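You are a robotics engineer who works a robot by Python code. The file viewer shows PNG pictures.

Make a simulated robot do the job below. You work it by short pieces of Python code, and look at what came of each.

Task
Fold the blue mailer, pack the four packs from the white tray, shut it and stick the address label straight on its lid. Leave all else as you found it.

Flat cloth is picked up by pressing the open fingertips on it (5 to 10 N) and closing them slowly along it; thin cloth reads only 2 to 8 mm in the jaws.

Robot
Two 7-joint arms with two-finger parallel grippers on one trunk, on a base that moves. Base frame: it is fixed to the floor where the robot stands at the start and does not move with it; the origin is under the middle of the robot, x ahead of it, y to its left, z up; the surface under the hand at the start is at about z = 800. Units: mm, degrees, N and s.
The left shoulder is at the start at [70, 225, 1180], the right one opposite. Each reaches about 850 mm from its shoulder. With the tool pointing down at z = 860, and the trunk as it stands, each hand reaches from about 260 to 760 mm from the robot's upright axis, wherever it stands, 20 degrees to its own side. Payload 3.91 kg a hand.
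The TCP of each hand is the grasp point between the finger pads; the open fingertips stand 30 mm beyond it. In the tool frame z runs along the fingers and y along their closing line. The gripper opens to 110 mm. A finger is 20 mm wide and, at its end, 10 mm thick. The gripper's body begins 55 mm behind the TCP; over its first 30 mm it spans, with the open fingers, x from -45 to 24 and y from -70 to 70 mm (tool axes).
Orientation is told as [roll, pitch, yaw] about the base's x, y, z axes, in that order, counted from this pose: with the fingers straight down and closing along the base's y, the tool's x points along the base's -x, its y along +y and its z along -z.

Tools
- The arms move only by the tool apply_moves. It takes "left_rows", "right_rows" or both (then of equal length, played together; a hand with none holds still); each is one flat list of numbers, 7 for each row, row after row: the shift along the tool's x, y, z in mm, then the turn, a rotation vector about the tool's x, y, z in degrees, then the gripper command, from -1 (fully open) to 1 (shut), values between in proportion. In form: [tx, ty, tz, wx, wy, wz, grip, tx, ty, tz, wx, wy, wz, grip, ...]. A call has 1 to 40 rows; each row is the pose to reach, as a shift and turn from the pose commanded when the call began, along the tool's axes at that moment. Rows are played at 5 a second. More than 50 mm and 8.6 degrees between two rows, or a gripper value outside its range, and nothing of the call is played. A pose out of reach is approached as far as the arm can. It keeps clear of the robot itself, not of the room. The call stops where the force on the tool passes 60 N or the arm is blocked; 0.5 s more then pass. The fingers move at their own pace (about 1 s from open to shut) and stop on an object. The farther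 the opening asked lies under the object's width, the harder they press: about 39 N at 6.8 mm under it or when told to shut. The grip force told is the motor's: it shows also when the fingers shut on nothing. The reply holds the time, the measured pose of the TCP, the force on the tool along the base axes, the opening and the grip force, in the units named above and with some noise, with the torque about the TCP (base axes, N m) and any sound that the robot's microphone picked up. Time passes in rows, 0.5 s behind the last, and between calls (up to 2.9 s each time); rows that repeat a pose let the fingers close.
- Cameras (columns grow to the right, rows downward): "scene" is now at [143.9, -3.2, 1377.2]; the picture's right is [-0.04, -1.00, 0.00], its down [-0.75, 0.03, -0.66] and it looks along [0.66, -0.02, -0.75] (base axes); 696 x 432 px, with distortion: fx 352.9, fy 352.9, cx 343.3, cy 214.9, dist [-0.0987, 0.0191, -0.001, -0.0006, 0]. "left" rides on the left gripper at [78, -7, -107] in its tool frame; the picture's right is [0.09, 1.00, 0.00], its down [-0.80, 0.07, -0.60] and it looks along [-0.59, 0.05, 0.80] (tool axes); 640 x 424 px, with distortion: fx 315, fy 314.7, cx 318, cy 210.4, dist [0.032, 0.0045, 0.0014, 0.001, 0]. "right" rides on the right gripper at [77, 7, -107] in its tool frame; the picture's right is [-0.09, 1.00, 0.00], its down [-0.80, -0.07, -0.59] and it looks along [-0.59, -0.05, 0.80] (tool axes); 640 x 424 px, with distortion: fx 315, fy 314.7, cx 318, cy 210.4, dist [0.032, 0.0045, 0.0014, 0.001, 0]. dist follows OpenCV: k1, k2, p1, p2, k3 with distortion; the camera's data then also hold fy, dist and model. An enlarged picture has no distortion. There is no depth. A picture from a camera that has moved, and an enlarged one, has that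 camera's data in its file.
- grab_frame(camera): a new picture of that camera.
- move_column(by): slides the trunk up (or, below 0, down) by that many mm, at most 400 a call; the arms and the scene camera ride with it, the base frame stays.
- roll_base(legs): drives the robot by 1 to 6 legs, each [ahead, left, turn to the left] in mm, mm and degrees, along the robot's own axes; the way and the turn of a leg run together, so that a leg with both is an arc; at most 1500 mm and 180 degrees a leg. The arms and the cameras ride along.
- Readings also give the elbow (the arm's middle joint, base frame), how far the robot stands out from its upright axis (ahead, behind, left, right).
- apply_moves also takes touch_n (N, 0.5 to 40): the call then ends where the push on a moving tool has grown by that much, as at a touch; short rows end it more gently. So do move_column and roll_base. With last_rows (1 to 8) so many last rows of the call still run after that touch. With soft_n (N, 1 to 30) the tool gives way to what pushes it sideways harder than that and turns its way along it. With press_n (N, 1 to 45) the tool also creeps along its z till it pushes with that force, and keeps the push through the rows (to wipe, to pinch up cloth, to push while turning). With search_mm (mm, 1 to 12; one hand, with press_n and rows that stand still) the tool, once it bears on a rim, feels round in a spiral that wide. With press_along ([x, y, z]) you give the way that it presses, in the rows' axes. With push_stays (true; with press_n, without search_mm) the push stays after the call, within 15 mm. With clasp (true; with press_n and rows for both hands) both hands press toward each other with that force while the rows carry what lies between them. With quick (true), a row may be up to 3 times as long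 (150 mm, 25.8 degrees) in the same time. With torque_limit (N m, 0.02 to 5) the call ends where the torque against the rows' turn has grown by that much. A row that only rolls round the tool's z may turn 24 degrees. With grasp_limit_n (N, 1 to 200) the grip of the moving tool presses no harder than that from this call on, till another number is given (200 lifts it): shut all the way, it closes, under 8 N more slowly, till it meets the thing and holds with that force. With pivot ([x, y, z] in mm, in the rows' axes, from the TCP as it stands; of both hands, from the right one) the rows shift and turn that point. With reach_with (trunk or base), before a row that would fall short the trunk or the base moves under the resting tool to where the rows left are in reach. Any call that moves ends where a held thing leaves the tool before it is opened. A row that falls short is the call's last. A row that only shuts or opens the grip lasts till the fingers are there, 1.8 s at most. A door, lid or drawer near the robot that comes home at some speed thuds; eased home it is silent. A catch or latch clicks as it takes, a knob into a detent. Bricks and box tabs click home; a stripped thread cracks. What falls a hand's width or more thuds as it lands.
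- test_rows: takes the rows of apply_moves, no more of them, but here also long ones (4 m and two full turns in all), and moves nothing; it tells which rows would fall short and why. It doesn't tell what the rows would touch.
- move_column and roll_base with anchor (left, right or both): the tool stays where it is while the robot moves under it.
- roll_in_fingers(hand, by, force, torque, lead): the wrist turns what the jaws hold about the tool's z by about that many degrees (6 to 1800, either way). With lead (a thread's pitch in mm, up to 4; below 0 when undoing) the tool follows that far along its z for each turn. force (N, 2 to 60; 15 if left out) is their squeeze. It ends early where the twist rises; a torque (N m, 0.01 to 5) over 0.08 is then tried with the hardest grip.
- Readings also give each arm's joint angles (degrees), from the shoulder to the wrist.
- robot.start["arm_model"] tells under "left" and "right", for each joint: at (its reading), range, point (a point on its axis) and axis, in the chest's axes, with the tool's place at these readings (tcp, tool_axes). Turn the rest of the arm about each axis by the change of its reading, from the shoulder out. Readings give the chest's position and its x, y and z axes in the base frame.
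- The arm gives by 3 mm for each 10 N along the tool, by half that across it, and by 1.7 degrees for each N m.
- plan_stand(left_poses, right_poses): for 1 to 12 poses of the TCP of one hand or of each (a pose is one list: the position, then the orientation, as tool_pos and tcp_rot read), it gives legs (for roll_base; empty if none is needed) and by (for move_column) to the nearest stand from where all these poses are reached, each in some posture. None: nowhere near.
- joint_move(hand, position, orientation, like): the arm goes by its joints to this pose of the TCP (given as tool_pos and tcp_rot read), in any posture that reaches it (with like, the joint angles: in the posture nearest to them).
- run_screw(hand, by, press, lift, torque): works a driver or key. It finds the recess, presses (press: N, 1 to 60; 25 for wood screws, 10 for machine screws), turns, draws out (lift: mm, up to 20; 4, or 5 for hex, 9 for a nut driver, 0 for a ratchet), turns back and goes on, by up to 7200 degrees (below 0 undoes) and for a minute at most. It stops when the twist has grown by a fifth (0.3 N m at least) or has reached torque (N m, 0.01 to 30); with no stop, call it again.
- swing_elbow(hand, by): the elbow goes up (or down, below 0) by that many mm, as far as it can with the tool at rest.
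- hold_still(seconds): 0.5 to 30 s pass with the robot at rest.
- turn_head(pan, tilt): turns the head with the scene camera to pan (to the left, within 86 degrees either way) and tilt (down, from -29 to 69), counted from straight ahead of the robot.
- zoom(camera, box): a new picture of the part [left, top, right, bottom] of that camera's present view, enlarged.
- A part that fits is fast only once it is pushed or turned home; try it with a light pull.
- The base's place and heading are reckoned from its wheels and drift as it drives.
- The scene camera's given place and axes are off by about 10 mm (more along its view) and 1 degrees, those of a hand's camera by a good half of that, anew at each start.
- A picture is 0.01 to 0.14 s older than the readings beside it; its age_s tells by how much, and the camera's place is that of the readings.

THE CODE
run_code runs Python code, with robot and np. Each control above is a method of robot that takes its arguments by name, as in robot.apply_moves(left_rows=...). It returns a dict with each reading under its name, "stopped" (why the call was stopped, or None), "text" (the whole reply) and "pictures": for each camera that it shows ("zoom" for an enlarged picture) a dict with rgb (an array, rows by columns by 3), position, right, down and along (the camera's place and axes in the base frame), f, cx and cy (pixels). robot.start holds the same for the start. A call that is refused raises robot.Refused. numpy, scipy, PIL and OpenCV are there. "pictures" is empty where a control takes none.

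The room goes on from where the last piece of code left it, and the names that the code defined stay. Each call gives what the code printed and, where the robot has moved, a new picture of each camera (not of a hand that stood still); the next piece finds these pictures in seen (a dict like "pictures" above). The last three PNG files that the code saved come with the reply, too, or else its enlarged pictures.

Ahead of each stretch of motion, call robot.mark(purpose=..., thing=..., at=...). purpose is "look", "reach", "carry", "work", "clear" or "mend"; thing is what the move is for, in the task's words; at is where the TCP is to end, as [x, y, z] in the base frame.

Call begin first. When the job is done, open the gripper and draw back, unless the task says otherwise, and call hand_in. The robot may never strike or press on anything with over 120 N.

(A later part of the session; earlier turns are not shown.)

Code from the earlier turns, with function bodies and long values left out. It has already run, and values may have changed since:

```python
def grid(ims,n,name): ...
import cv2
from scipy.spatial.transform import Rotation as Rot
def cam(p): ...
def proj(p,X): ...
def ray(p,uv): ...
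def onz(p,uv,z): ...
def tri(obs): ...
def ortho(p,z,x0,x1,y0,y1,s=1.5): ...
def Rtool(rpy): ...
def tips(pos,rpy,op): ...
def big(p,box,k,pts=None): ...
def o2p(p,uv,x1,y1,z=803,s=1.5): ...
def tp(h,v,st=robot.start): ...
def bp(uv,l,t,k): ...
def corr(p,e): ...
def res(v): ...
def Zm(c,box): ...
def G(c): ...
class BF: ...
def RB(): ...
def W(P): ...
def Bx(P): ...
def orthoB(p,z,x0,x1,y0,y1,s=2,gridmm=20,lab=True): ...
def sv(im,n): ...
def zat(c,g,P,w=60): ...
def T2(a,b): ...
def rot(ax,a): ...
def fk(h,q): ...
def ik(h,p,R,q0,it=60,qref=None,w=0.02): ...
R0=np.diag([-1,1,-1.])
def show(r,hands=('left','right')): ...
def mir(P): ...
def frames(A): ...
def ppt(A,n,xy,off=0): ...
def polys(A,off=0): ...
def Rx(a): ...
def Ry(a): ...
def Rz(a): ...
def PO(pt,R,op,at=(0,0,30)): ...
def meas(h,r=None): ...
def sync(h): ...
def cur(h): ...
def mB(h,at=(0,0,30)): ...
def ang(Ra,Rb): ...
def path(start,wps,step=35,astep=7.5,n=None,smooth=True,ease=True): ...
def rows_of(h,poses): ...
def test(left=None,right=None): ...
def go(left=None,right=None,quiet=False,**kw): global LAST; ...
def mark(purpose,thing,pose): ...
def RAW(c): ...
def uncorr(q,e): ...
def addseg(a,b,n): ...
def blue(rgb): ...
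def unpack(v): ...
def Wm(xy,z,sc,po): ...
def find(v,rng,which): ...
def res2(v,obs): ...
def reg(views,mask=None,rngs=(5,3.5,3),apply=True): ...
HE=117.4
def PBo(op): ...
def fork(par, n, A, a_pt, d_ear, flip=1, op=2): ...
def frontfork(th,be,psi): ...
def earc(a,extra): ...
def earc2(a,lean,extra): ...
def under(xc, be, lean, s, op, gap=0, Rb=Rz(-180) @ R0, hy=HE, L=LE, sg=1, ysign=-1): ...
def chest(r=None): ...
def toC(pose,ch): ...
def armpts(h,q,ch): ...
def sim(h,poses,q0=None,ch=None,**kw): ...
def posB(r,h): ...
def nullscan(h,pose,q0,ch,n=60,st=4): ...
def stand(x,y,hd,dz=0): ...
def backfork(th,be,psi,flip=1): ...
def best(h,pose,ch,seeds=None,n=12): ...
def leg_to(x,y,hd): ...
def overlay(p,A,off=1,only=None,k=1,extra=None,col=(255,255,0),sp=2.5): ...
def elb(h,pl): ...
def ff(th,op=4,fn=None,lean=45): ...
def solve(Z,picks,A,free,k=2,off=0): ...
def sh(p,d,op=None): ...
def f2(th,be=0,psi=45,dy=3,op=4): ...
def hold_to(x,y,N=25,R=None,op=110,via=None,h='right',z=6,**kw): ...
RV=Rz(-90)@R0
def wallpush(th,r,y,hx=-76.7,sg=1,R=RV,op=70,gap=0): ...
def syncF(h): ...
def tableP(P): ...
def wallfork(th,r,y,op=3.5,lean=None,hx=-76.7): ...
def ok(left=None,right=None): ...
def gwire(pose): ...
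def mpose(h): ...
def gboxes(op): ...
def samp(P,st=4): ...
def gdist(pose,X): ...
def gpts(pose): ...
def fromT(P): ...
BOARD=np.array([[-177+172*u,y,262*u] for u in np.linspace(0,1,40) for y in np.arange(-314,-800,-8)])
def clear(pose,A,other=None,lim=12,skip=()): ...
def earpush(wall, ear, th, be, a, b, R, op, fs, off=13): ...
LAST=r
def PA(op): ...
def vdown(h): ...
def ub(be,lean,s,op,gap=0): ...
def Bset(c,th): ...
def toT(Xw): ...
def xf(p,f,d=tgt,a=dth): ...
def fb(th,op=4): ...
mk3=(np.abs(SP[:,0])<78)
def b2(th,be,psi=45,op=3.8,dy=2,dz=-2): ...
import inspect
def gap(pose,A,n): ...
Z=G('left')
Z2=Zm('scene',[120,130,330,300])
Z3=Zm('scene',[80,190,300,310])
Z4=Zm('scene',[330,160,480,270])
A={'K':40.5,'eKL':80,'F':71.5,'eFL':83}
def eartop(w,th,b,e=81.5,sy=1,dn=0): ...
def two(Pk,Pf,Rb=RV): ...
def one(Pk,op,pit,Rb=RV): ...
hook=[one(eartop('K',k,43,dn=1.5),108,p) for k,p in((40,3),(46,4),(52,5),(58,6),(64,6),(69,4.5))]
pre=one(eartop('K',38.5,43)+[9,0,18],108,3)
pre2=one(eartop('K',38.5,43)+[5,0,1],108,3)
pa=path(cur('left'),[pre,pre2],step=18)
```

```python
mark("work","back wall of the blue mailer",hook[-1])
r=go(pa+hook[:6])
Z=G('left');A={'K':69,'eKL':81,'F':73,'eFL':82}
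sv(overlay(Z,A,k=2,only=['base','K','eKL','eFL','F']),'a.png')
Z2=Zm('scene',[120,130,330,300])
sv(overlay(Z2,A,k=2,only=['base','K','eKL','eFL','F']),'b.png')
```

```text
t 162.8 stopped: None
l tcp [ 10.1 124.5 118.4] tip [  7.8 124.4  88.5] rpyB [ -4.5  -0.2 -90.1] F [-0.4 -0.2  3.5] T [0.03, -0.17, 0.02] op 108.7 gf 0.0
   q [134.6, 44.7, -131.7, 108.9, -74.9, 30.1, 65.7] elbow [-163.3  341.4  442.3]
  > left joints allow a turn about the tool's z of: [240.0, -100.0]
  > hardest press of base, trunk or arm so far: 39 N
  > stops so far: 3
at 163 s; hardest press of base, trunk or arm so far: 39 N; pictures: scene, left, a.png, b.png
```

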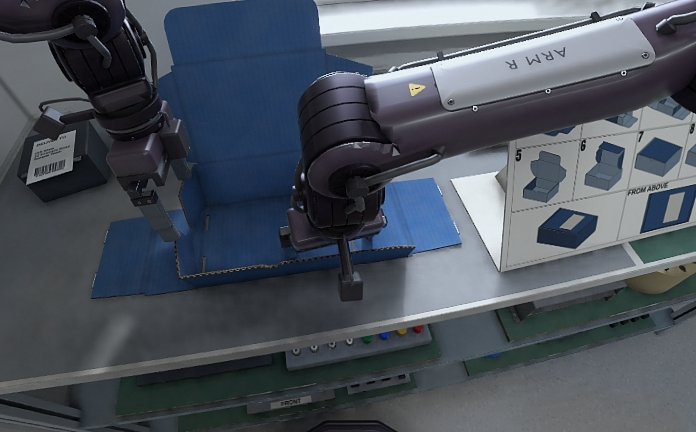

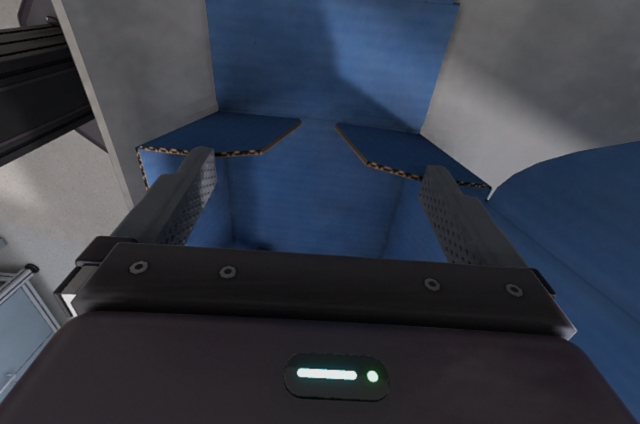

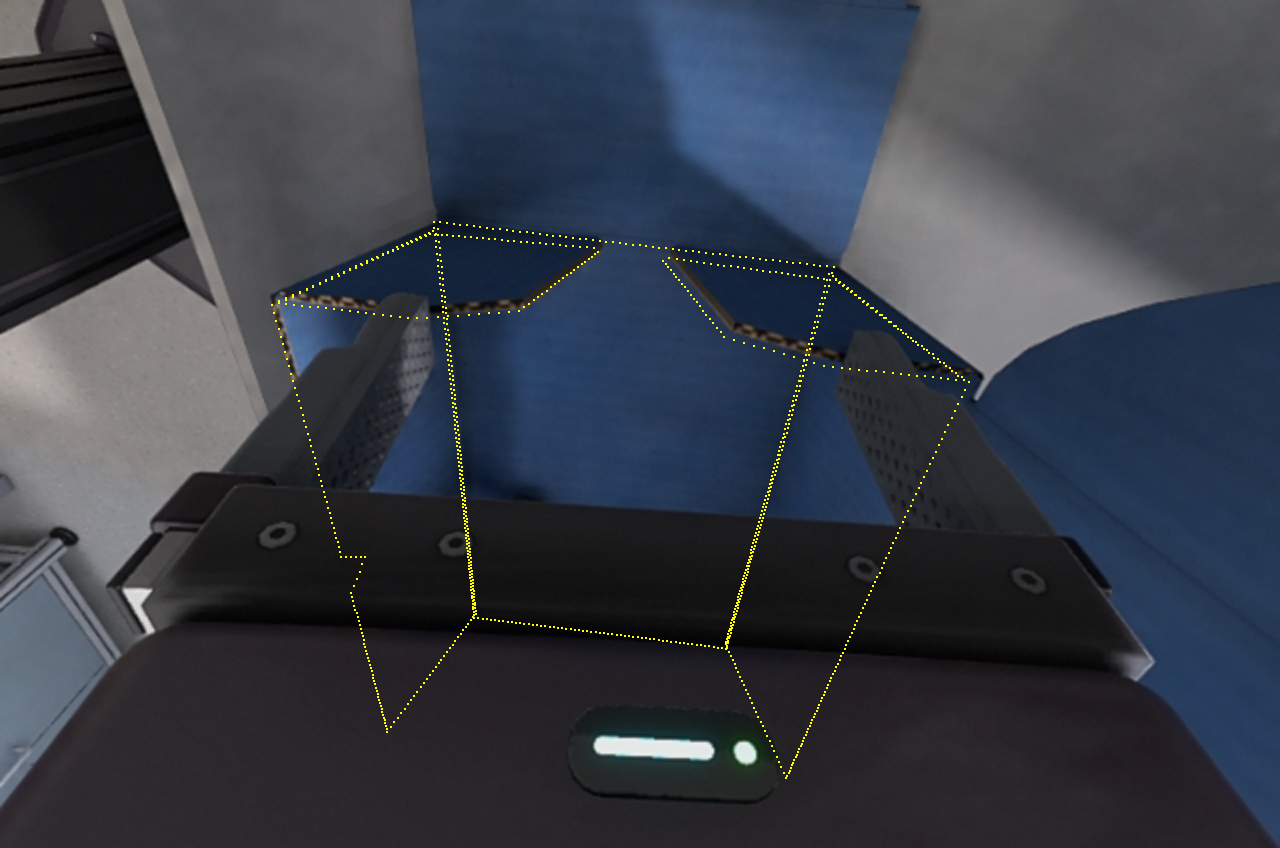

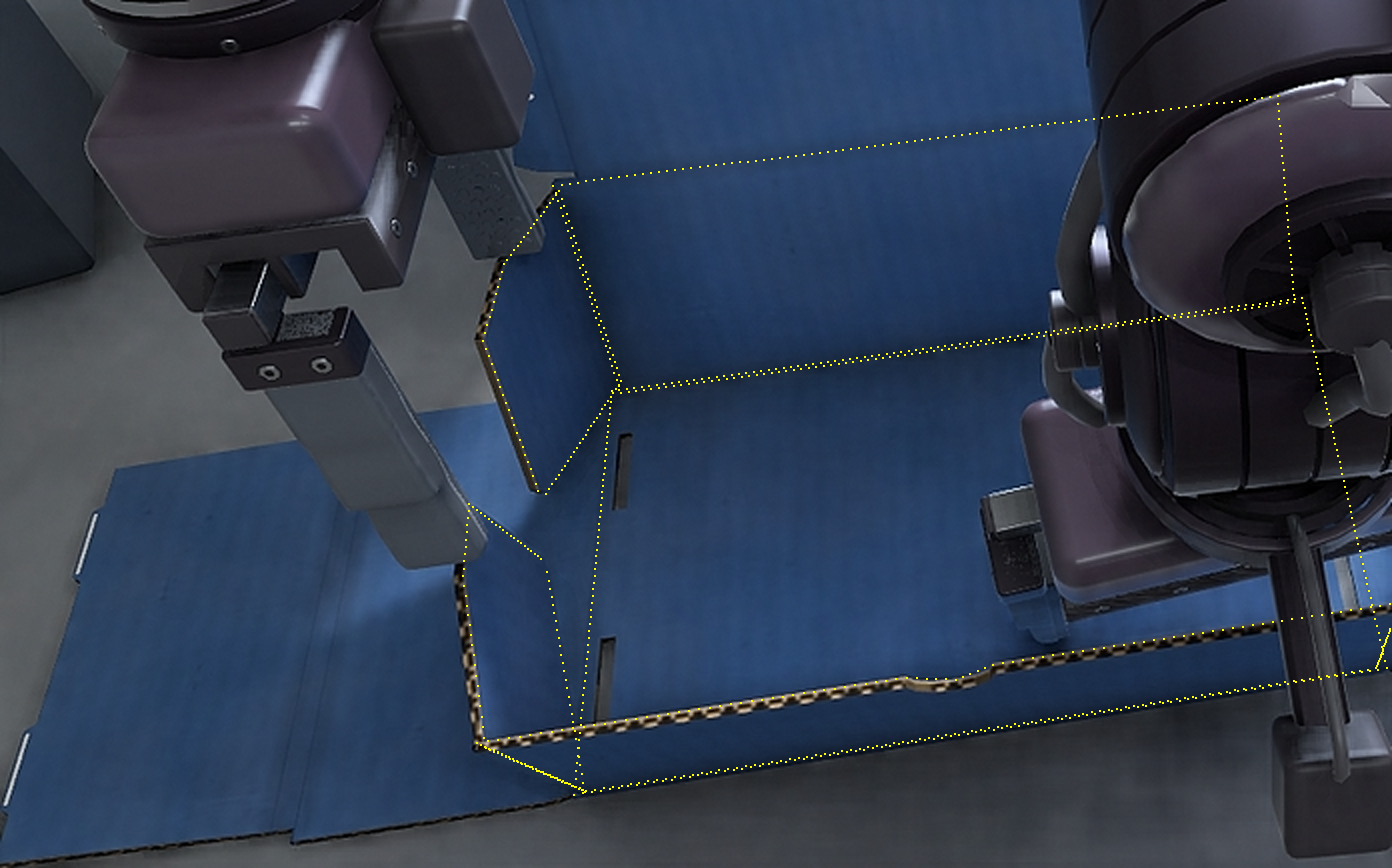

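```python
h2=hook[6:];ops=[p[2] for p in h2];lead=[ops[0]-1.5]+[ops[i]*.3+ops[min(i+1,len(ops)-1)]*.7 for i in range(1,len(ops))]
h2=[(p[0],p[1],o) for p,o in zip(h2,lead)]
r=go(h2+[h2[-1]])
Z=G('left');A={'K':88,'eKL':81,'F':88,'eFL':82}
sv(overlay(Z,A,k=2,only=['base','K','eKL','eFL','F']),'a.png')
Z2=Zm('scene',[120,130,330,300])
sv(overlay(Z2,A,k=2,only=['base','K','eKL','eFL','F']),'b.png')
```

```text
t 164.9 stopped: None
l tcp [  4.7 124.  109.8] tip [  4.7 124.3  79.8] rpyB [ -0.1   0.5 -90.1] F [ 1.4  2.1 12.7] T [0.07, 0.0, -0.04] op 63.6 gf 0.1
   q [134.8, 47.1, -131.2, 113.8, -73.5, 24.0, 69.2] elbow [-168.6  351.2  435.5]
  > left joints allow a turn about the tool's z of: [240.0, -100.0]
  > hardest press of base, trunk or arm so far: 39 N
  > stops so far: 3
at 165 s; hardest press of base, trunk or arm so far: 39 N; pictures: scene, left, a.png, b.png
```

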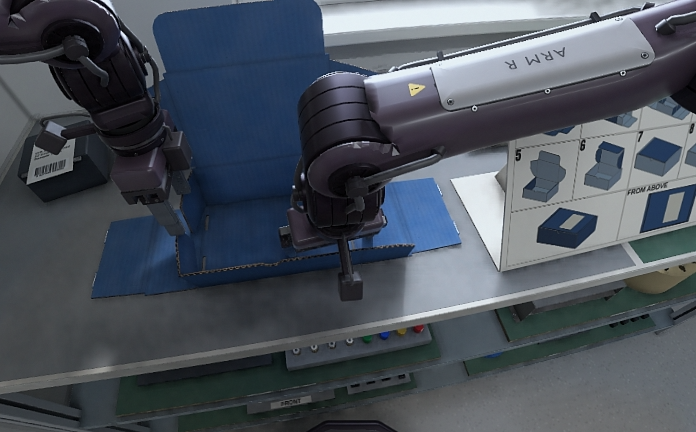

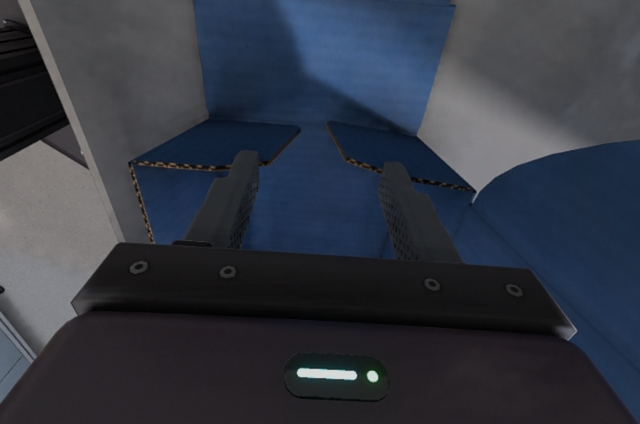

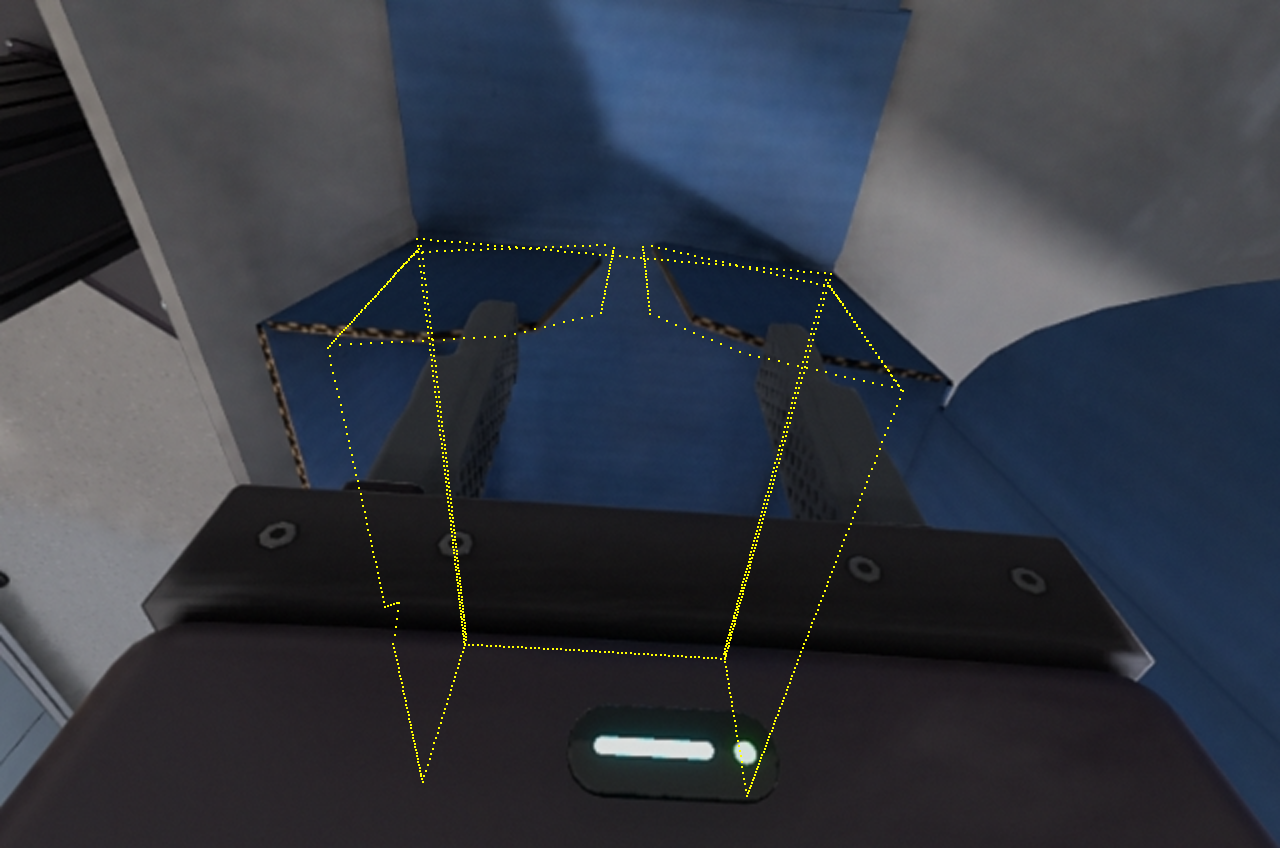

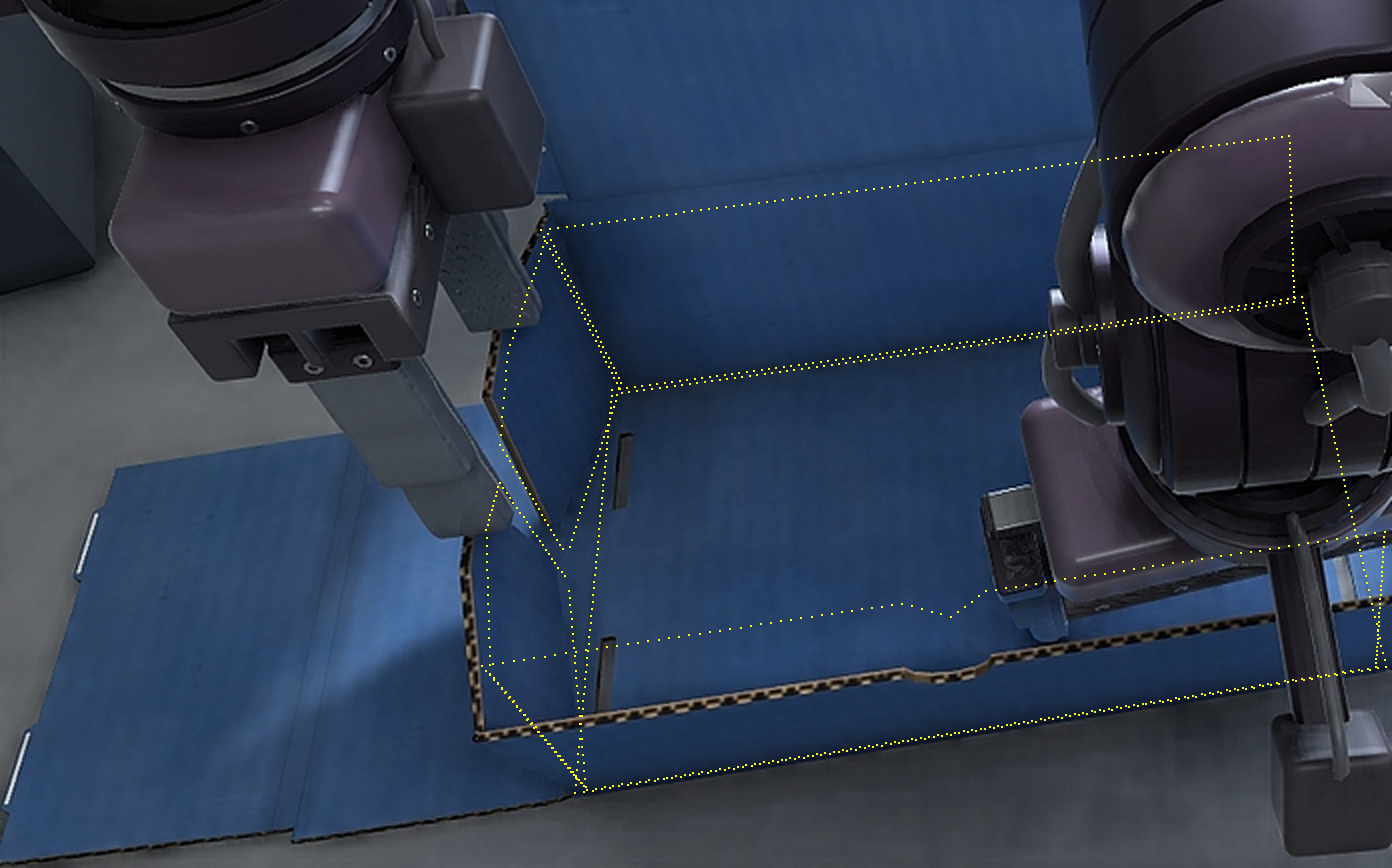

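```python
a1=solve(Z,[('eKL',(135.9,189.5),(693,318)),('eKL',(150.8,117.4),(948,380)),('eKL',(83.4,189.5),(655,248))],A,['K','eKL'])
a2=solve(Z,[('eFL',(-136.4,189.5),(538,326)),('eFL',(-151.3,117.4),(264,326)),('eFL',(-83.8,189.5),(600,258))],A,['F','eFL'])
a3=solve(Z2,[('eKL',(135.9,189.5),(487,397)),('eKL',(150.8,117.4),(549,206))],A,['K','eKL'])
show(LAST)
print(clear(mpose('right'),{'K':79,'F':74.5,'eKL':81,'eFL':82}))
AM=robot.start['arm_model'];print([j['range'] for j in AM['right']['joints']] if 'joints' in AM['right'] else AM['right'].keys())
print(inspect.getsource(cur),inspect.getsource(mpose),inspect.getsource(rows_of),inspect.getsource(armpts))
print(fromT(BOARD).min(0),fromT(BOARD).max(0))
```

```text
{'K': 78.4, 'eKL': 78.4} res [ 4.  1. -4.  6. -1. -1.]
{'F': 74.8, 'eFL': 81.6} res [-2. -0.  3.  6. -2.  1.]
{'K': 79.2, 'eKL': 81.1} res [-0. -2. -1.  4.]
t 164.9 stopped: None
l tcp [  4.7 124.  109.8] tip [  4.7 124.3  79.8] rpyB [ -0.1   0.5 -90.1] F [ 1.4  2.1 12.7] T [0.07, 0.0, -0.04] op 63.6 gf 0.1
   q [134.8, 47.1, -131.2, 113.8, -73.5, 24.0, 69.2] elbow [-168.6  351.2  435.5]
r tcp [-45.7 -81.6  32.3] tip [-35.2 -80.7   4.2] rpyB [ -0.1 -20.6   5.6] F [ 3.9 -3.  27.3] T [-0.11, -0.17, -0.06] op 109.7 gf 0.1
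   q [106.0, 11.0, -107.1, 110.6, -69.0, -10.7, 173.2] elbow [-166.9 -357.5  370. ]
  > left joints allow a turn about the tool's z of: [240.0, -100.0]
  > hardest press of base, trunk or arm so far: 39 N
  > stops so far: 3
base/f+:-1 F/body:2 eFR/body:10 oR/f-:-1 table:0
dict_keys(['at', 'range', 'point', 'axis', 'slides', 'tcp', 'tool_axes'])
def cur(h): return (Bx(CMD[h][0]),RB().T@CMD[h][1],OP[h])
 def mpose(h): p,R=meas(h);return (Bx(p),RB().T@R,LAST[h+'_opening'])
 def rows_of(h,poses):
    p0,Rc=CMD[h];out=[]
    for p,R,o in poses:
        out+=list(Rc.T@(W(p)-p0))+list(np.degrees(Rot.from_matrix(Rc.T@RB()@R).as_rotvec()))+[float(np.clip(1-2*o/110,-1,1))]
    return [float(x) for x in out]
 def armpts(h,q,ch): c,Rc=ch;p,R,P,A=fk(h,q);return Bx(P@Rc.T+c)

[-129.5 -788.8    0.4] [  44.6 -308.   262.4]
at 165 s; hardest press of base, trunk or arm so far: 39 N; pictures: none, as the robot has not moved
```

```python
print(AM['right']['range'])
Z5=Zm('scene',[400,120,560,290]);sv(big(Z5) if False else cv2.resize(Z5['rgb'],None,fx=2,fy=2),'a.png')
S=G('scene')
print(Bx(onz(S,np.array([452.3,178.5]),803.5)[0]),Bx(onz(S,np.array([503.,270]),802)[0]))
X=fromT(BOARD);i=np.argsort(-X[:,1])[:400:25];print(X[i].round(0))
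for nm,ps in (('lift',PO((0,-236,0),R0,100)),('roll1',PO((0,-150,90),Rx(25)@R0,60)),('roll2',PO((0,-118,45),R0,10)),('ear',PO((45,-176,35),Ry(-20)@RV,80)),('ear2',PO((10,-76,40),RV,40))):
    o=sim('right',path(cur('right'),[ps],step=40));print(nm,o[-1][0].round(0),round(o[-1][1],1),round(o[-1][2],1),o[-1][3][3].round(0))
```

```text
[[-66.0, 170.0], [-23.0, 147.0], [-147.0, 147.0], [2.0, 144.0], [-84.0, 84.0], [-115.0, 115.0], [-172.0, 172.0]]
[  61.3 -314.8    2.8] [-127.4 -326.5    1.3]
[[  42. -308.  262.]
 [ -68. -309.   94.]
 [  -2. -316.  195.]
 [-112. -317.   27.]
 [ -46. -324.  128.]
 [  21. -332.  229.]
 [ -90. -333.   61.]
 [ -24. -340.  162.]
 [  43. -348.  262.]
 [ -68. -349.   94.]
 [  -1. -356.  195.]
 [-112. -357.   27.]
 [ -45. -364.  128.]
 [  21. -372.  229.]
 [ -90. -373.   61.]
 [ -23. -380.  162.]]
lift [ 107.   26. -114.   93.  -73.   14.  146.] 0.0 0.0 [-201. -430.  368.]
roll1 [ 106.   34. -101.   96.  -65.   28.  149.] 0.0 0.0 [-225. -463.  365.]
roll2 [ 108.    9. -106.   86.  -78.   19.  156.] 0.1 0.0 [-169. -349.  384.]
ear [  21.  -13.  -13.  106.  -26. -111.  119.] 0.1 0.0 [-312. -220.   31.]
ear2 [  85.  -23. -147.    2.  -84.   79.  172.] 115.8 35.8 [-158. -192.  257.]
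at 165 s; hardest press of base, trunk or arm so far: 39 N; pictures: a.png
```

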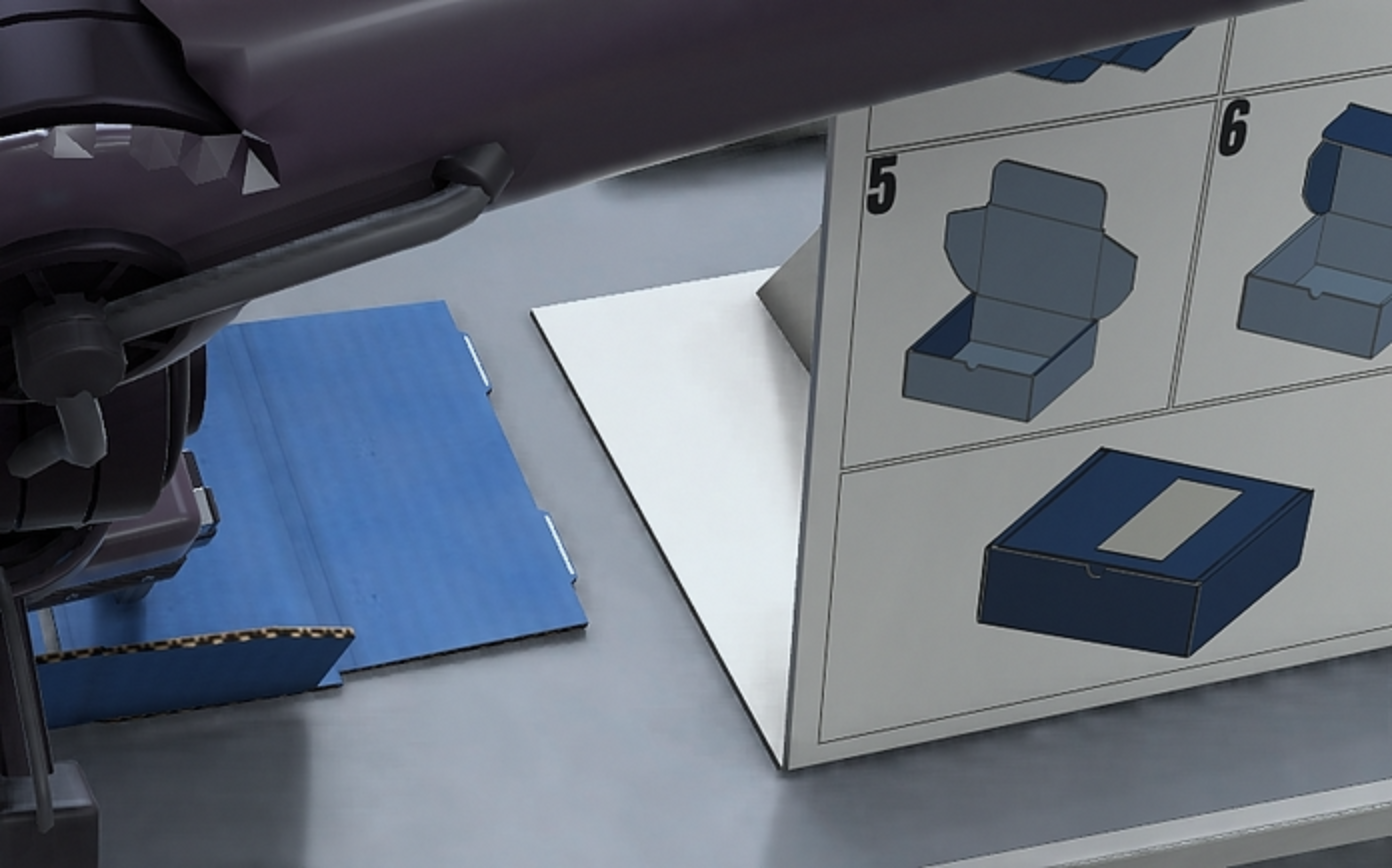

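```python
RVR=Rz(90)@R0
syncF('right');pr0=cur('right');print(pr0[0],pr0[2])
def farR(P,op,lean): return PO(P,Ry(-lean)@RVR,op,(0,-op/2,30))
hovR=farR((62,-180,104),84,20)
r1=(pr0[0]+[2,0,30],Ry(5)@pr0[1],108);r2=(pr0[0]+[20,-22,62],Rz(22)@Ry(5)@pr0[1],100)
pR=path(pr0,[r1,r2,hovR],step=22)
# left: back tip stays, front tip goes back to its corner, then both down
Pk=np.array([36.5,124,76.3])
l1=one(Pk,68,4.5);l2=one(Pk,78,4.5);l3=one(Pk,86,4);l4=one(Pk+[0,0,-.5],86,1.5)
dn=[]
for k,f,c in((81.5,78,3.5),(83.5,81.5,4),(85.5,85,4.3),(87.5,87.5,4.7),(89,89,5)):
    a=eartop('K',k,54)*[1,1,0]+[0,0,eartop('K',k,47)[2]-c];b=eartop('F',f,52)*[1,1,0]+[0,0,eartop('F',f,47)[2]-c];a[1]=b[1]=124;dn.append(two(a,b))
pL=[l1,l2,l3,l4]+dn
ops=[p[2] for p in pL];lead=[ops[i]*.2+ops[min(i+1,len(ops)-1)]*.8 for i in range(len(ops))]
pL=[cur('left')]*2+[(p[0],p[1],o) for p,o in zip(pL,lead)]
for i in range(max(len(pL),len(pR))):
    l=pL[min(i,len(pL)-1)];p=pR[min(i,len(pR)-1)]
    print(l[0].round(1),round(l[2]),'|',p[0].round(0),round(p[2]),clear(p,{'K':85,'F':74 if i<6 else 88,'eKL':81,'eFL':82},other=l,lim=10))
elb('right',pR);ok(right=pR)
```

```text
[-45.  -81.1  24.8] 110.0
[  3.2 123.7 103.3] 64 | [-44. -81.  41.] 109 base/f+:7 oR/f-:7 table:9
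[  3.2 123.7 103.3] 64 | [-43. -81.  56.] 108 
[  5.  124.  108.9] 76 | [-39. -85.  68.] 105 
[ -0.  124.  109.3] 84 | [-32. -93.  78.] 103 
[ -4.3 124.  109.2] 86 | [ -25. -103.   87.] 100 
[ -5.7 124.  106.9] 77 | [ -20. -112.   93.] 98 
[ -3.  124.  106.6] 69 | [ -14. -121.   99.] 96 
[ -2.2 124.  104.4] 61 | [  -9. -130.  104.] 94 
[ -1.5 124.  102.3] 55 | [  -4. -140.  109.] 92 
[ -1.4 124.  100.3] 51 | [   1. -149.  112.] 90 
[ -1.4 124.   98.8] 50 | [   4. -158.  115.] 88 
[ -1.4 124.   98.8] 50 | [   8. -166.  117.] 87 
[ -1.4 124.   98.8] 50 | [  10. -173.  118.] 85 board/cam:35
[ -1.4 124.   98.8] 50 | [  12. -180.  118.] 84 board/cam:28
right err 0.1 0.0 elbow min [-226.9 -412.1  374.4] max [-169.4 -359.7  445.7] 
  qmin [ 106.3   11.2 -116.2  105.9  -71.2   -6.7   73.9] qmax [ 123.8   23.1 -104.1  108.7  -63.2    8.4  171.5]
at 165 s; hardest press of base, trunk or arm so far: 39 N; pictures: scene
```

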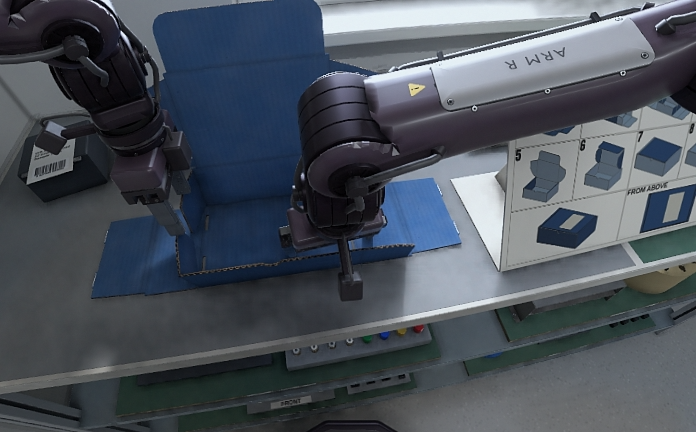

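```python
mark("reach","back-right ear of the blue mailer",hovR)
r=go(pL,pR)
Z=G('left');A={'K':88,'eKL':81,'F':88,'eFL':82}
sv(overlay(Z,A,k=2,only=['base','K','eKL','eFL','F']),'a.png')
Z2=Zm('scene',[120,130,330,300])
sv(overlay(Z2,A,k=2,only=['base','K','eKL','eFL','F']),'b.png')
ZR=G('right');sv(overlay(ZR,A,k=2),'c.png')
```

```text
t 168.9 stopped: None
l tcp [  0.2 126.7 106.5] tip [  0.  126.7  76.5] rpyB [ -0.3   0.  -90. ] F [ 0.7  2.6 14.5] T [0.04, 0.03, -0.01] op 50.0 gf 0.1
   q [134.7, 48.6, -130.8, 115.3, -73.7, 23.2, 69.4] elbow [-174.7  356.   431.2]
r tcp [  14.3 -178.6  112.2] tip [  24.  -178.4   83.8] rpyB [-18.9  -0.1  90.5] F [-0.1  0.7  0.2] T [-0.01, -0.02, -0.01] op 84.2 gf 0.1
   q [123.8, 23.0, -116.0, 107.9, -63.4, 7.6, 73.8] elbow [-226.1 -415.6  446.5]
  > left joints allow a turn about the tool's z of: [240.0, -100.0]
  > right joints allow a turn about the tool's z of: [100.0, -260.0]
  > hardest press of base, trunk or arm so far: 39 N
  > stops so far: 3
at 169 s; hardest press of base, trunk or arm so far: 39 N; pictures: scene, right, left, a.png, b.png, c.png
```

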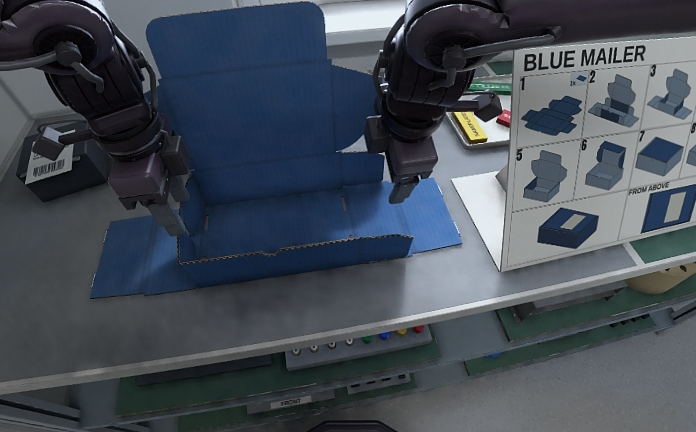

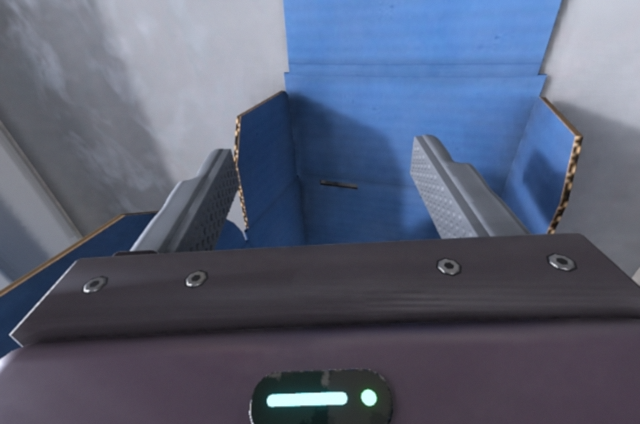

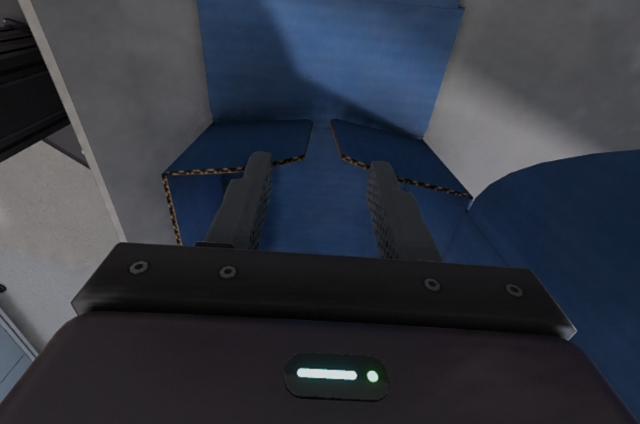

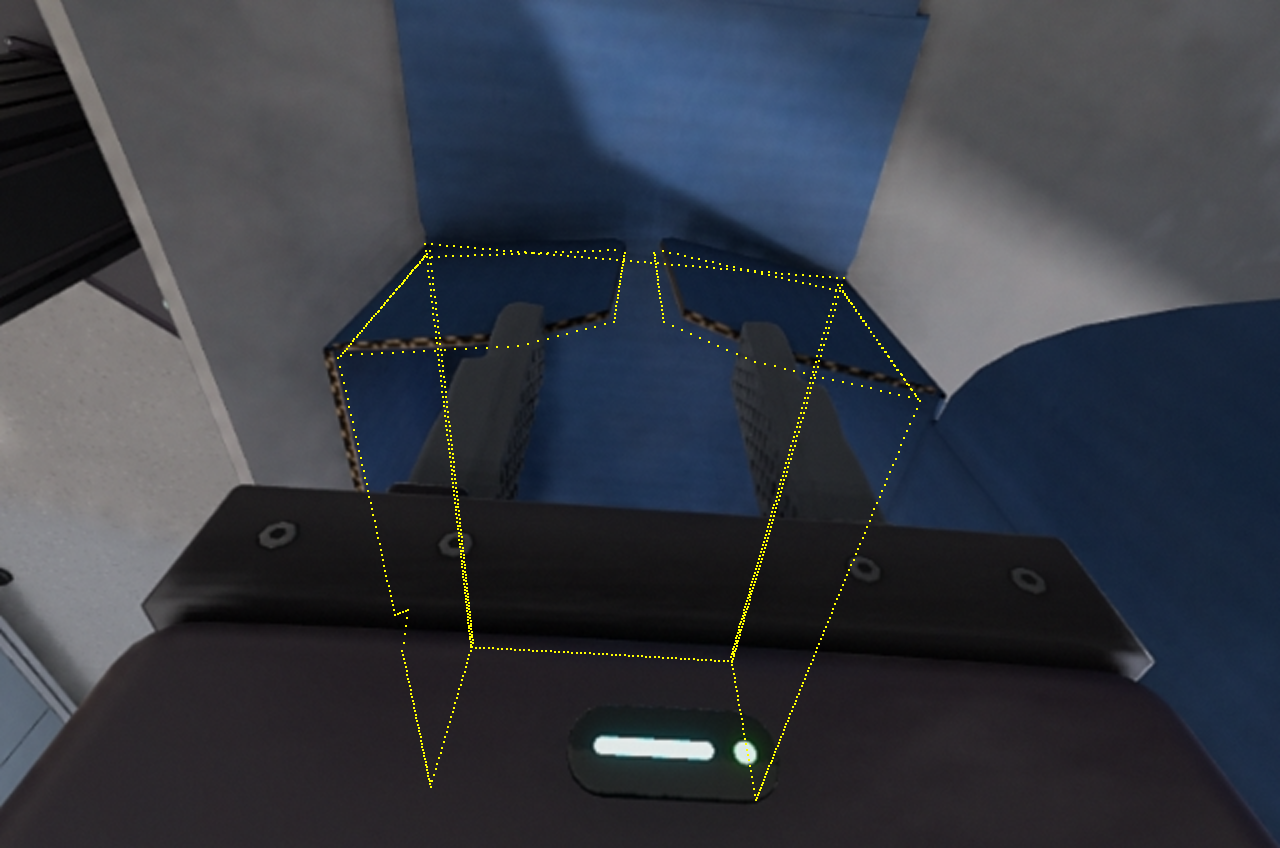

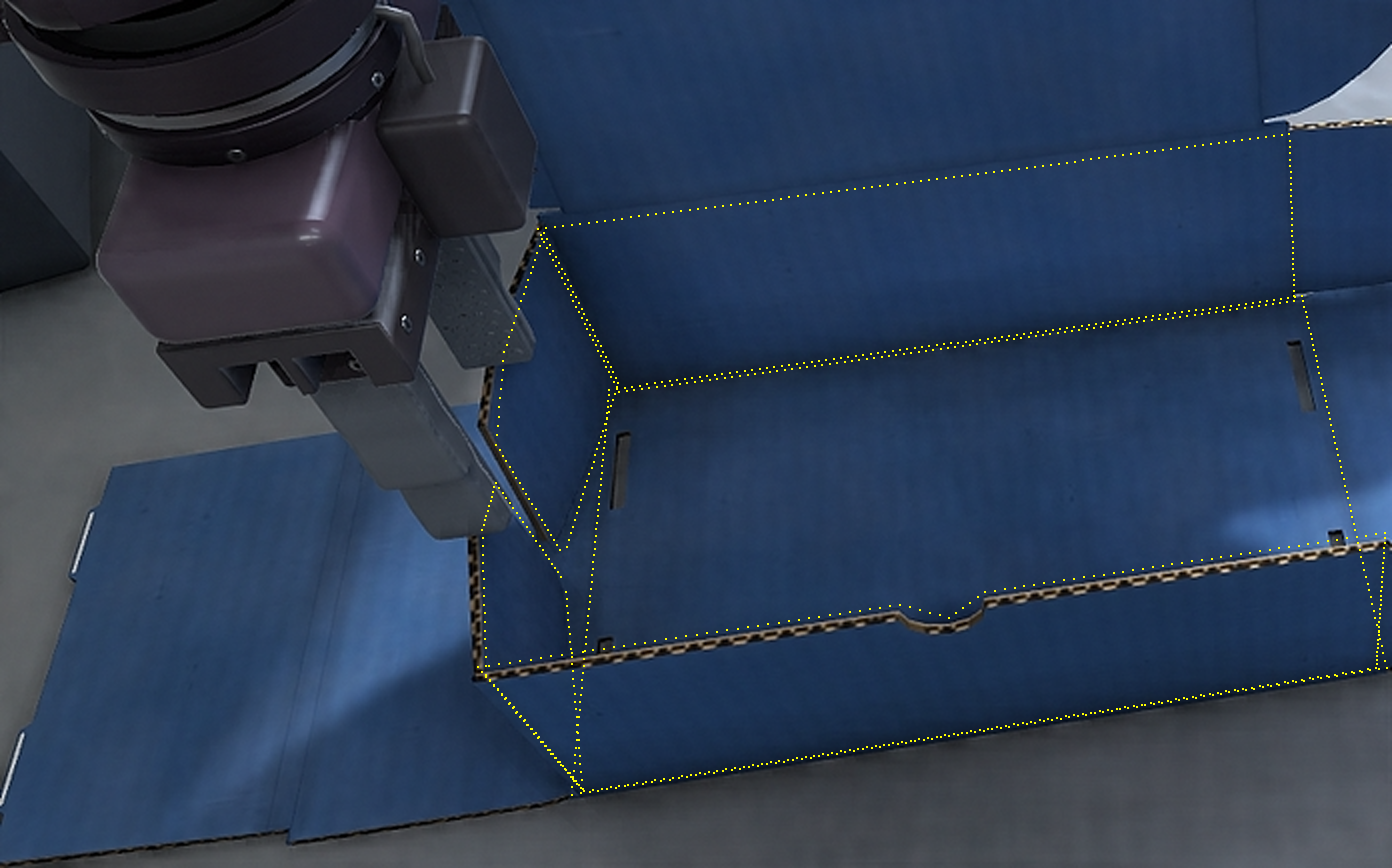

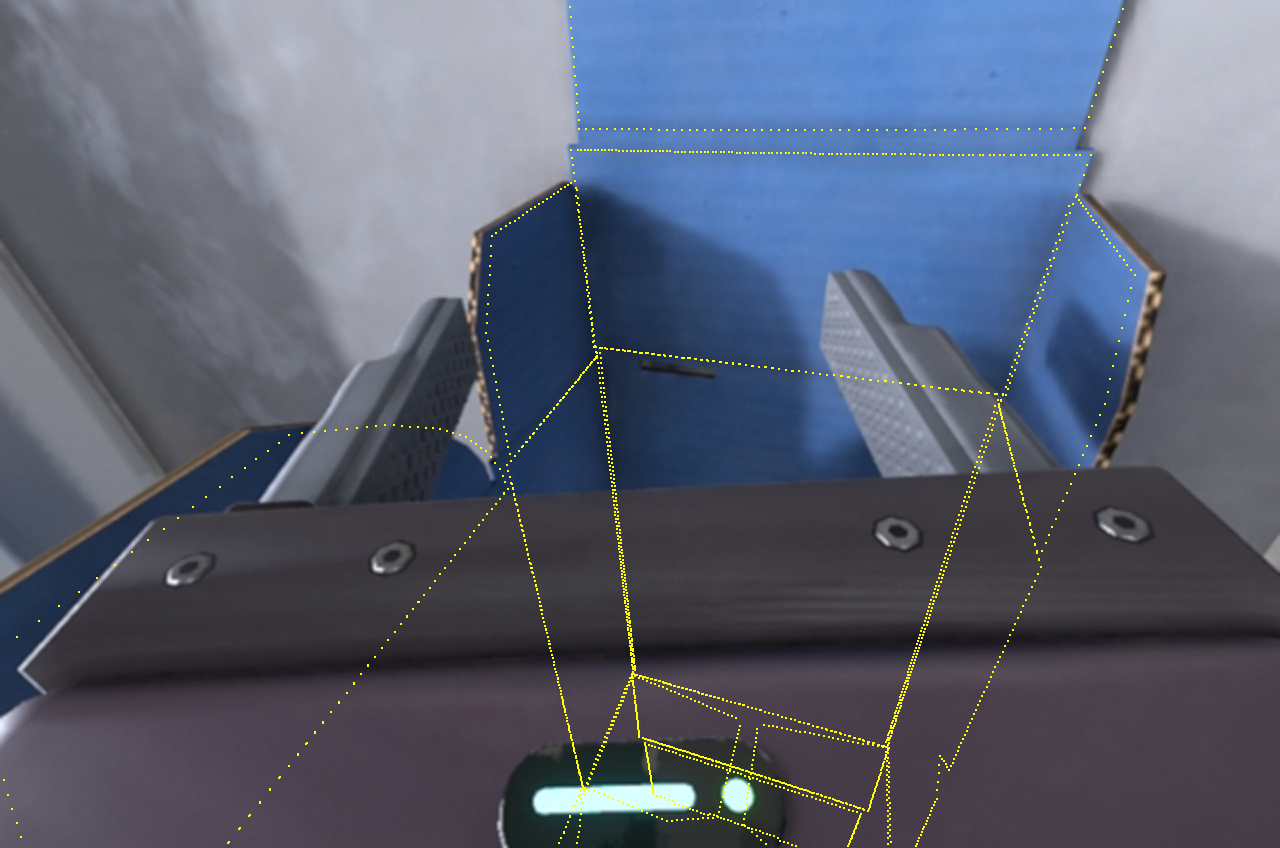

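```python
a1=solve(Z,[('eKL',(135.9,189.5),(684,311)),('eKL',(150.8,117.4),(938,392)),('eKL',(83.4,189.5),(665,243))],A,['K','eKL'])
a2=solve(Z,[('eFL',(-136.4,189.5),(609,313)),('eFL',(-151.3,117.4),(328,350)),('eFL',(-83.8,189.5),(622,242))],A,['F','eFL'])
a3=solve(ZR,[('eKR',(135.9,-189.5),(476,234)),('eKR',(150.8,-117.4),(496,465)),('eKR',(83.4,-189.5),(568,184))],A,['K','eKR'])
a4=solve(ZR,[('eFR',(-136.4,-189.5),(1160,273)),('eFR',(-83.8,-189.5),(1086,195))],A,['F'])
A={'K':84.5,'F':85.5,'eKL':79,'eFL':80,'lid':-2}
def fpush(w,e,b,z,R,op,fs,A,pen=0):
    # finger fs (side in tool y) with its tip at height z touches ear's outer face near b
    n='e'+w+'R';AA={**A,n:e};T=frames(AA)[n];sx=1 if w=='K' else -1
    P=ppt(AA,n,(sx*(76.3+z+5),-(HE+b)));nrm=-T[0][:,2];nrm[2]=0;nrm/=np.linalg.norm(nrm)
    P[2]=z;d=30
    for _ in range(12):
        ps=PO(P+nrm*d,R,op,(0,fs*(op/2+5) if fs else 0,30));g=gap(ps,AA,n)[0];d-=0.9*(g+pen)
    return ps
seq=[]
for e,b,lean,op in((2,61,18,84),(15,59,17,80),(30,57,14,72),(45,55,10,62),(60,54,6,52),(75,54,3,44),(90,54,1,38),(105,54,0,34),(118,54,0,32),(128,54,0,32),(137,54,0,32)):
    ps=fpush('K',e,b,42,Ry(-lean)@RVR,op,-1,A);seq.append(ps);print(e,ps[0].round(0),op,clear(ps,{**A,'eKR':e},other=mpose('left'),lim=10))
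ap=[farR((86,-180,84),84,20),farR((92,-180,58),84,19)]
pa=path(cur('right'),ap+[seq[0]],step=15)
for p in pa: print(p[0].round(0),clear(p,A,lim=10))
elb('right',pa+seq[1:]);ok(right=pa+seq[1:])
```

```text
{'K': 84.1, 'eKL': 77.3} res [ 2.  1. -1.  4. -4. -2.]
{'F': 86.5, 'eFL': 80.0} res [-4. -1.  3.  0. -0.  2.]
{'K': 84.8, 'eKR': -0.1} res [ 2. -0.  1. -8. -2. -2.]
{'F': 84.5} res [ 0.  1. -5.  1.]
2 [  43. -179.   56.] 84 eKR/f-:0 dR/car:4 oR/f+:9 board/cam:27
15 [  32. -180.   58.] 80 eKR/f-:0 board/cam:27
30 [  21. -176.   61.] 72 eKR/f-:0 board/cam:30
45 [  13. -169.   65.] 62 eKR/f-:0
60 [   8. -158.   69.] 52 eKR/f-:0
75 [   3. -144.   71.] 44 eKR/f-:0
90 [   2. -129.   72.] 38 eKR/f-:0
105 [   3. -116.   72.] 34 eKR/f-:0
118 [   6. -104.   72.] 32 eKR/f-:0
128 [  9. -95.  72.] 32 eKR/f-:0
137 [ 13. -87.  72.] 32 eKR/f-:0
[  24. -180.  111.] board/cam:26
[  35. -180.  100.] dR/f-:3 board/cam:26
[  41. -180.   84.] eKR/f-:6 dR/f-:3 board/cam:26
[  43. -180.   68.] eKR/f-:2 dR/car:4 board/cam:26
[  43. -179.   56.] eKR/f-:-2 dR/car:4 oR/f+:9 board/cam:27
right err 0.2 0.0 elbow min [-220.6 -408.2  411. ] max [-169.7 -304.5  440.4] 
  qmin [ 114.7    0.6 -120.4   81.8  -68.5    4.3   70. ] qmax [ 122.8   22.  -115.4  105.3  -58.4   28.    72.7]
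at 169 s; hardest press of base, trunk or arm so far: 39 N; pictures: scene
```

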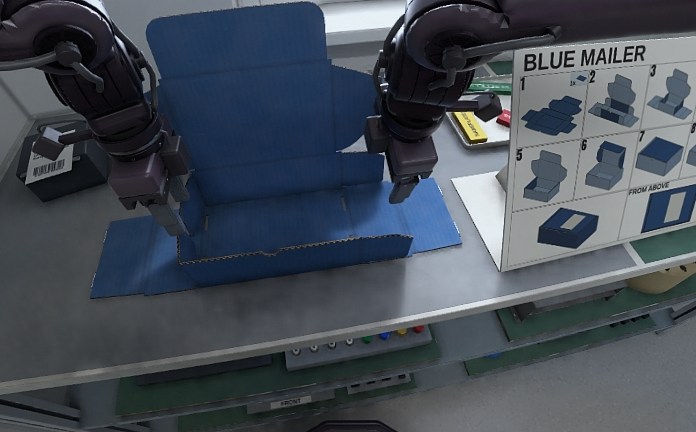

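```python
sync('right')
pa=path(cur('right'),ap+[seq[0]],step=15)
fin=[fpush('K',e,54,42,RVR,32,-1,A) for e in(131,133.5,136,138,140)]
ok(right=pa+seq[1:-1]+fin)
mark("work","back-right ear of the blue mailer",fin[-1])
r=go(right=pa+seq[1:-1])
r=go(right=fin,touch_n=2.0)
ZR=G('right');sv(overlay(ZR,{**A,'eKR':137},k=2,only=['base','K','eKR','F','eFR','oR']),'c.png');show(r,['left'])
```

```text
t 173.0 stopped: None
r tcp [  6.7 -96.4  71.2] tip [  6.7 -96.6  41.2] rpyB [-0.   0.3 90.1] F [-0.7 -0.1  0.6] T [0.05, -0.02, -0.03] op 31.4 gf 0.1
   q [115.5, 3.0, -115.1, 85.7, -68.6, 26.9, 72.1] elbow [-169.  -316.6  416.3]
  > right joints allow a turn about the tool's z of: [100.0, -270.0]
  > hardest press of base, trunk or arm so far: 39 N
  > stops so far: 3
t 174.3 stopped: None
r tcp [ 13.7 -85.8  71.8] tip [ 13.7 -86.   41.8] rpyB [ 0.   0.4 90.1] F [-0.1 -1.2 -0.8] T [-0.02, 0.02, 0.0] op 31.5 gf 0.1
   q [114.9, 0.5, -115.1, 82.5, -68.8, 27.8, 71.7] elbow [-170.1 -305.4  412. ]
  > right joints allow a turn about the tool's z of: [100.0, -180.0]
  > hardest press of base, trunk or arm so far: 39 N
  > stops so far: 3
t 174.3 stopped: None
l tcp [  0.2 126.5 106.4] tip [  0.2 126.4  76.4] rpyB [ -0.1  -0.2 -90.1] F [ 0.7  0.  14.7] T [0.07, -0.01, 0.0] op 50.1 gf 0.1
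   q [134.7, 48.7, -130.7, 115.4, -73.6, 23.1, 69.6] elbow [-174.7  356.   431.2]
  > right joints allow a turn about the tool's z of: [100.0, -180.0]
  > hardest press of base, trunk or arm so far: 39 N
  > stops so far: 3
at 174 s; hardest press of base, trunk or arm so far: 39 N; pictures: scene, right, c.png
```

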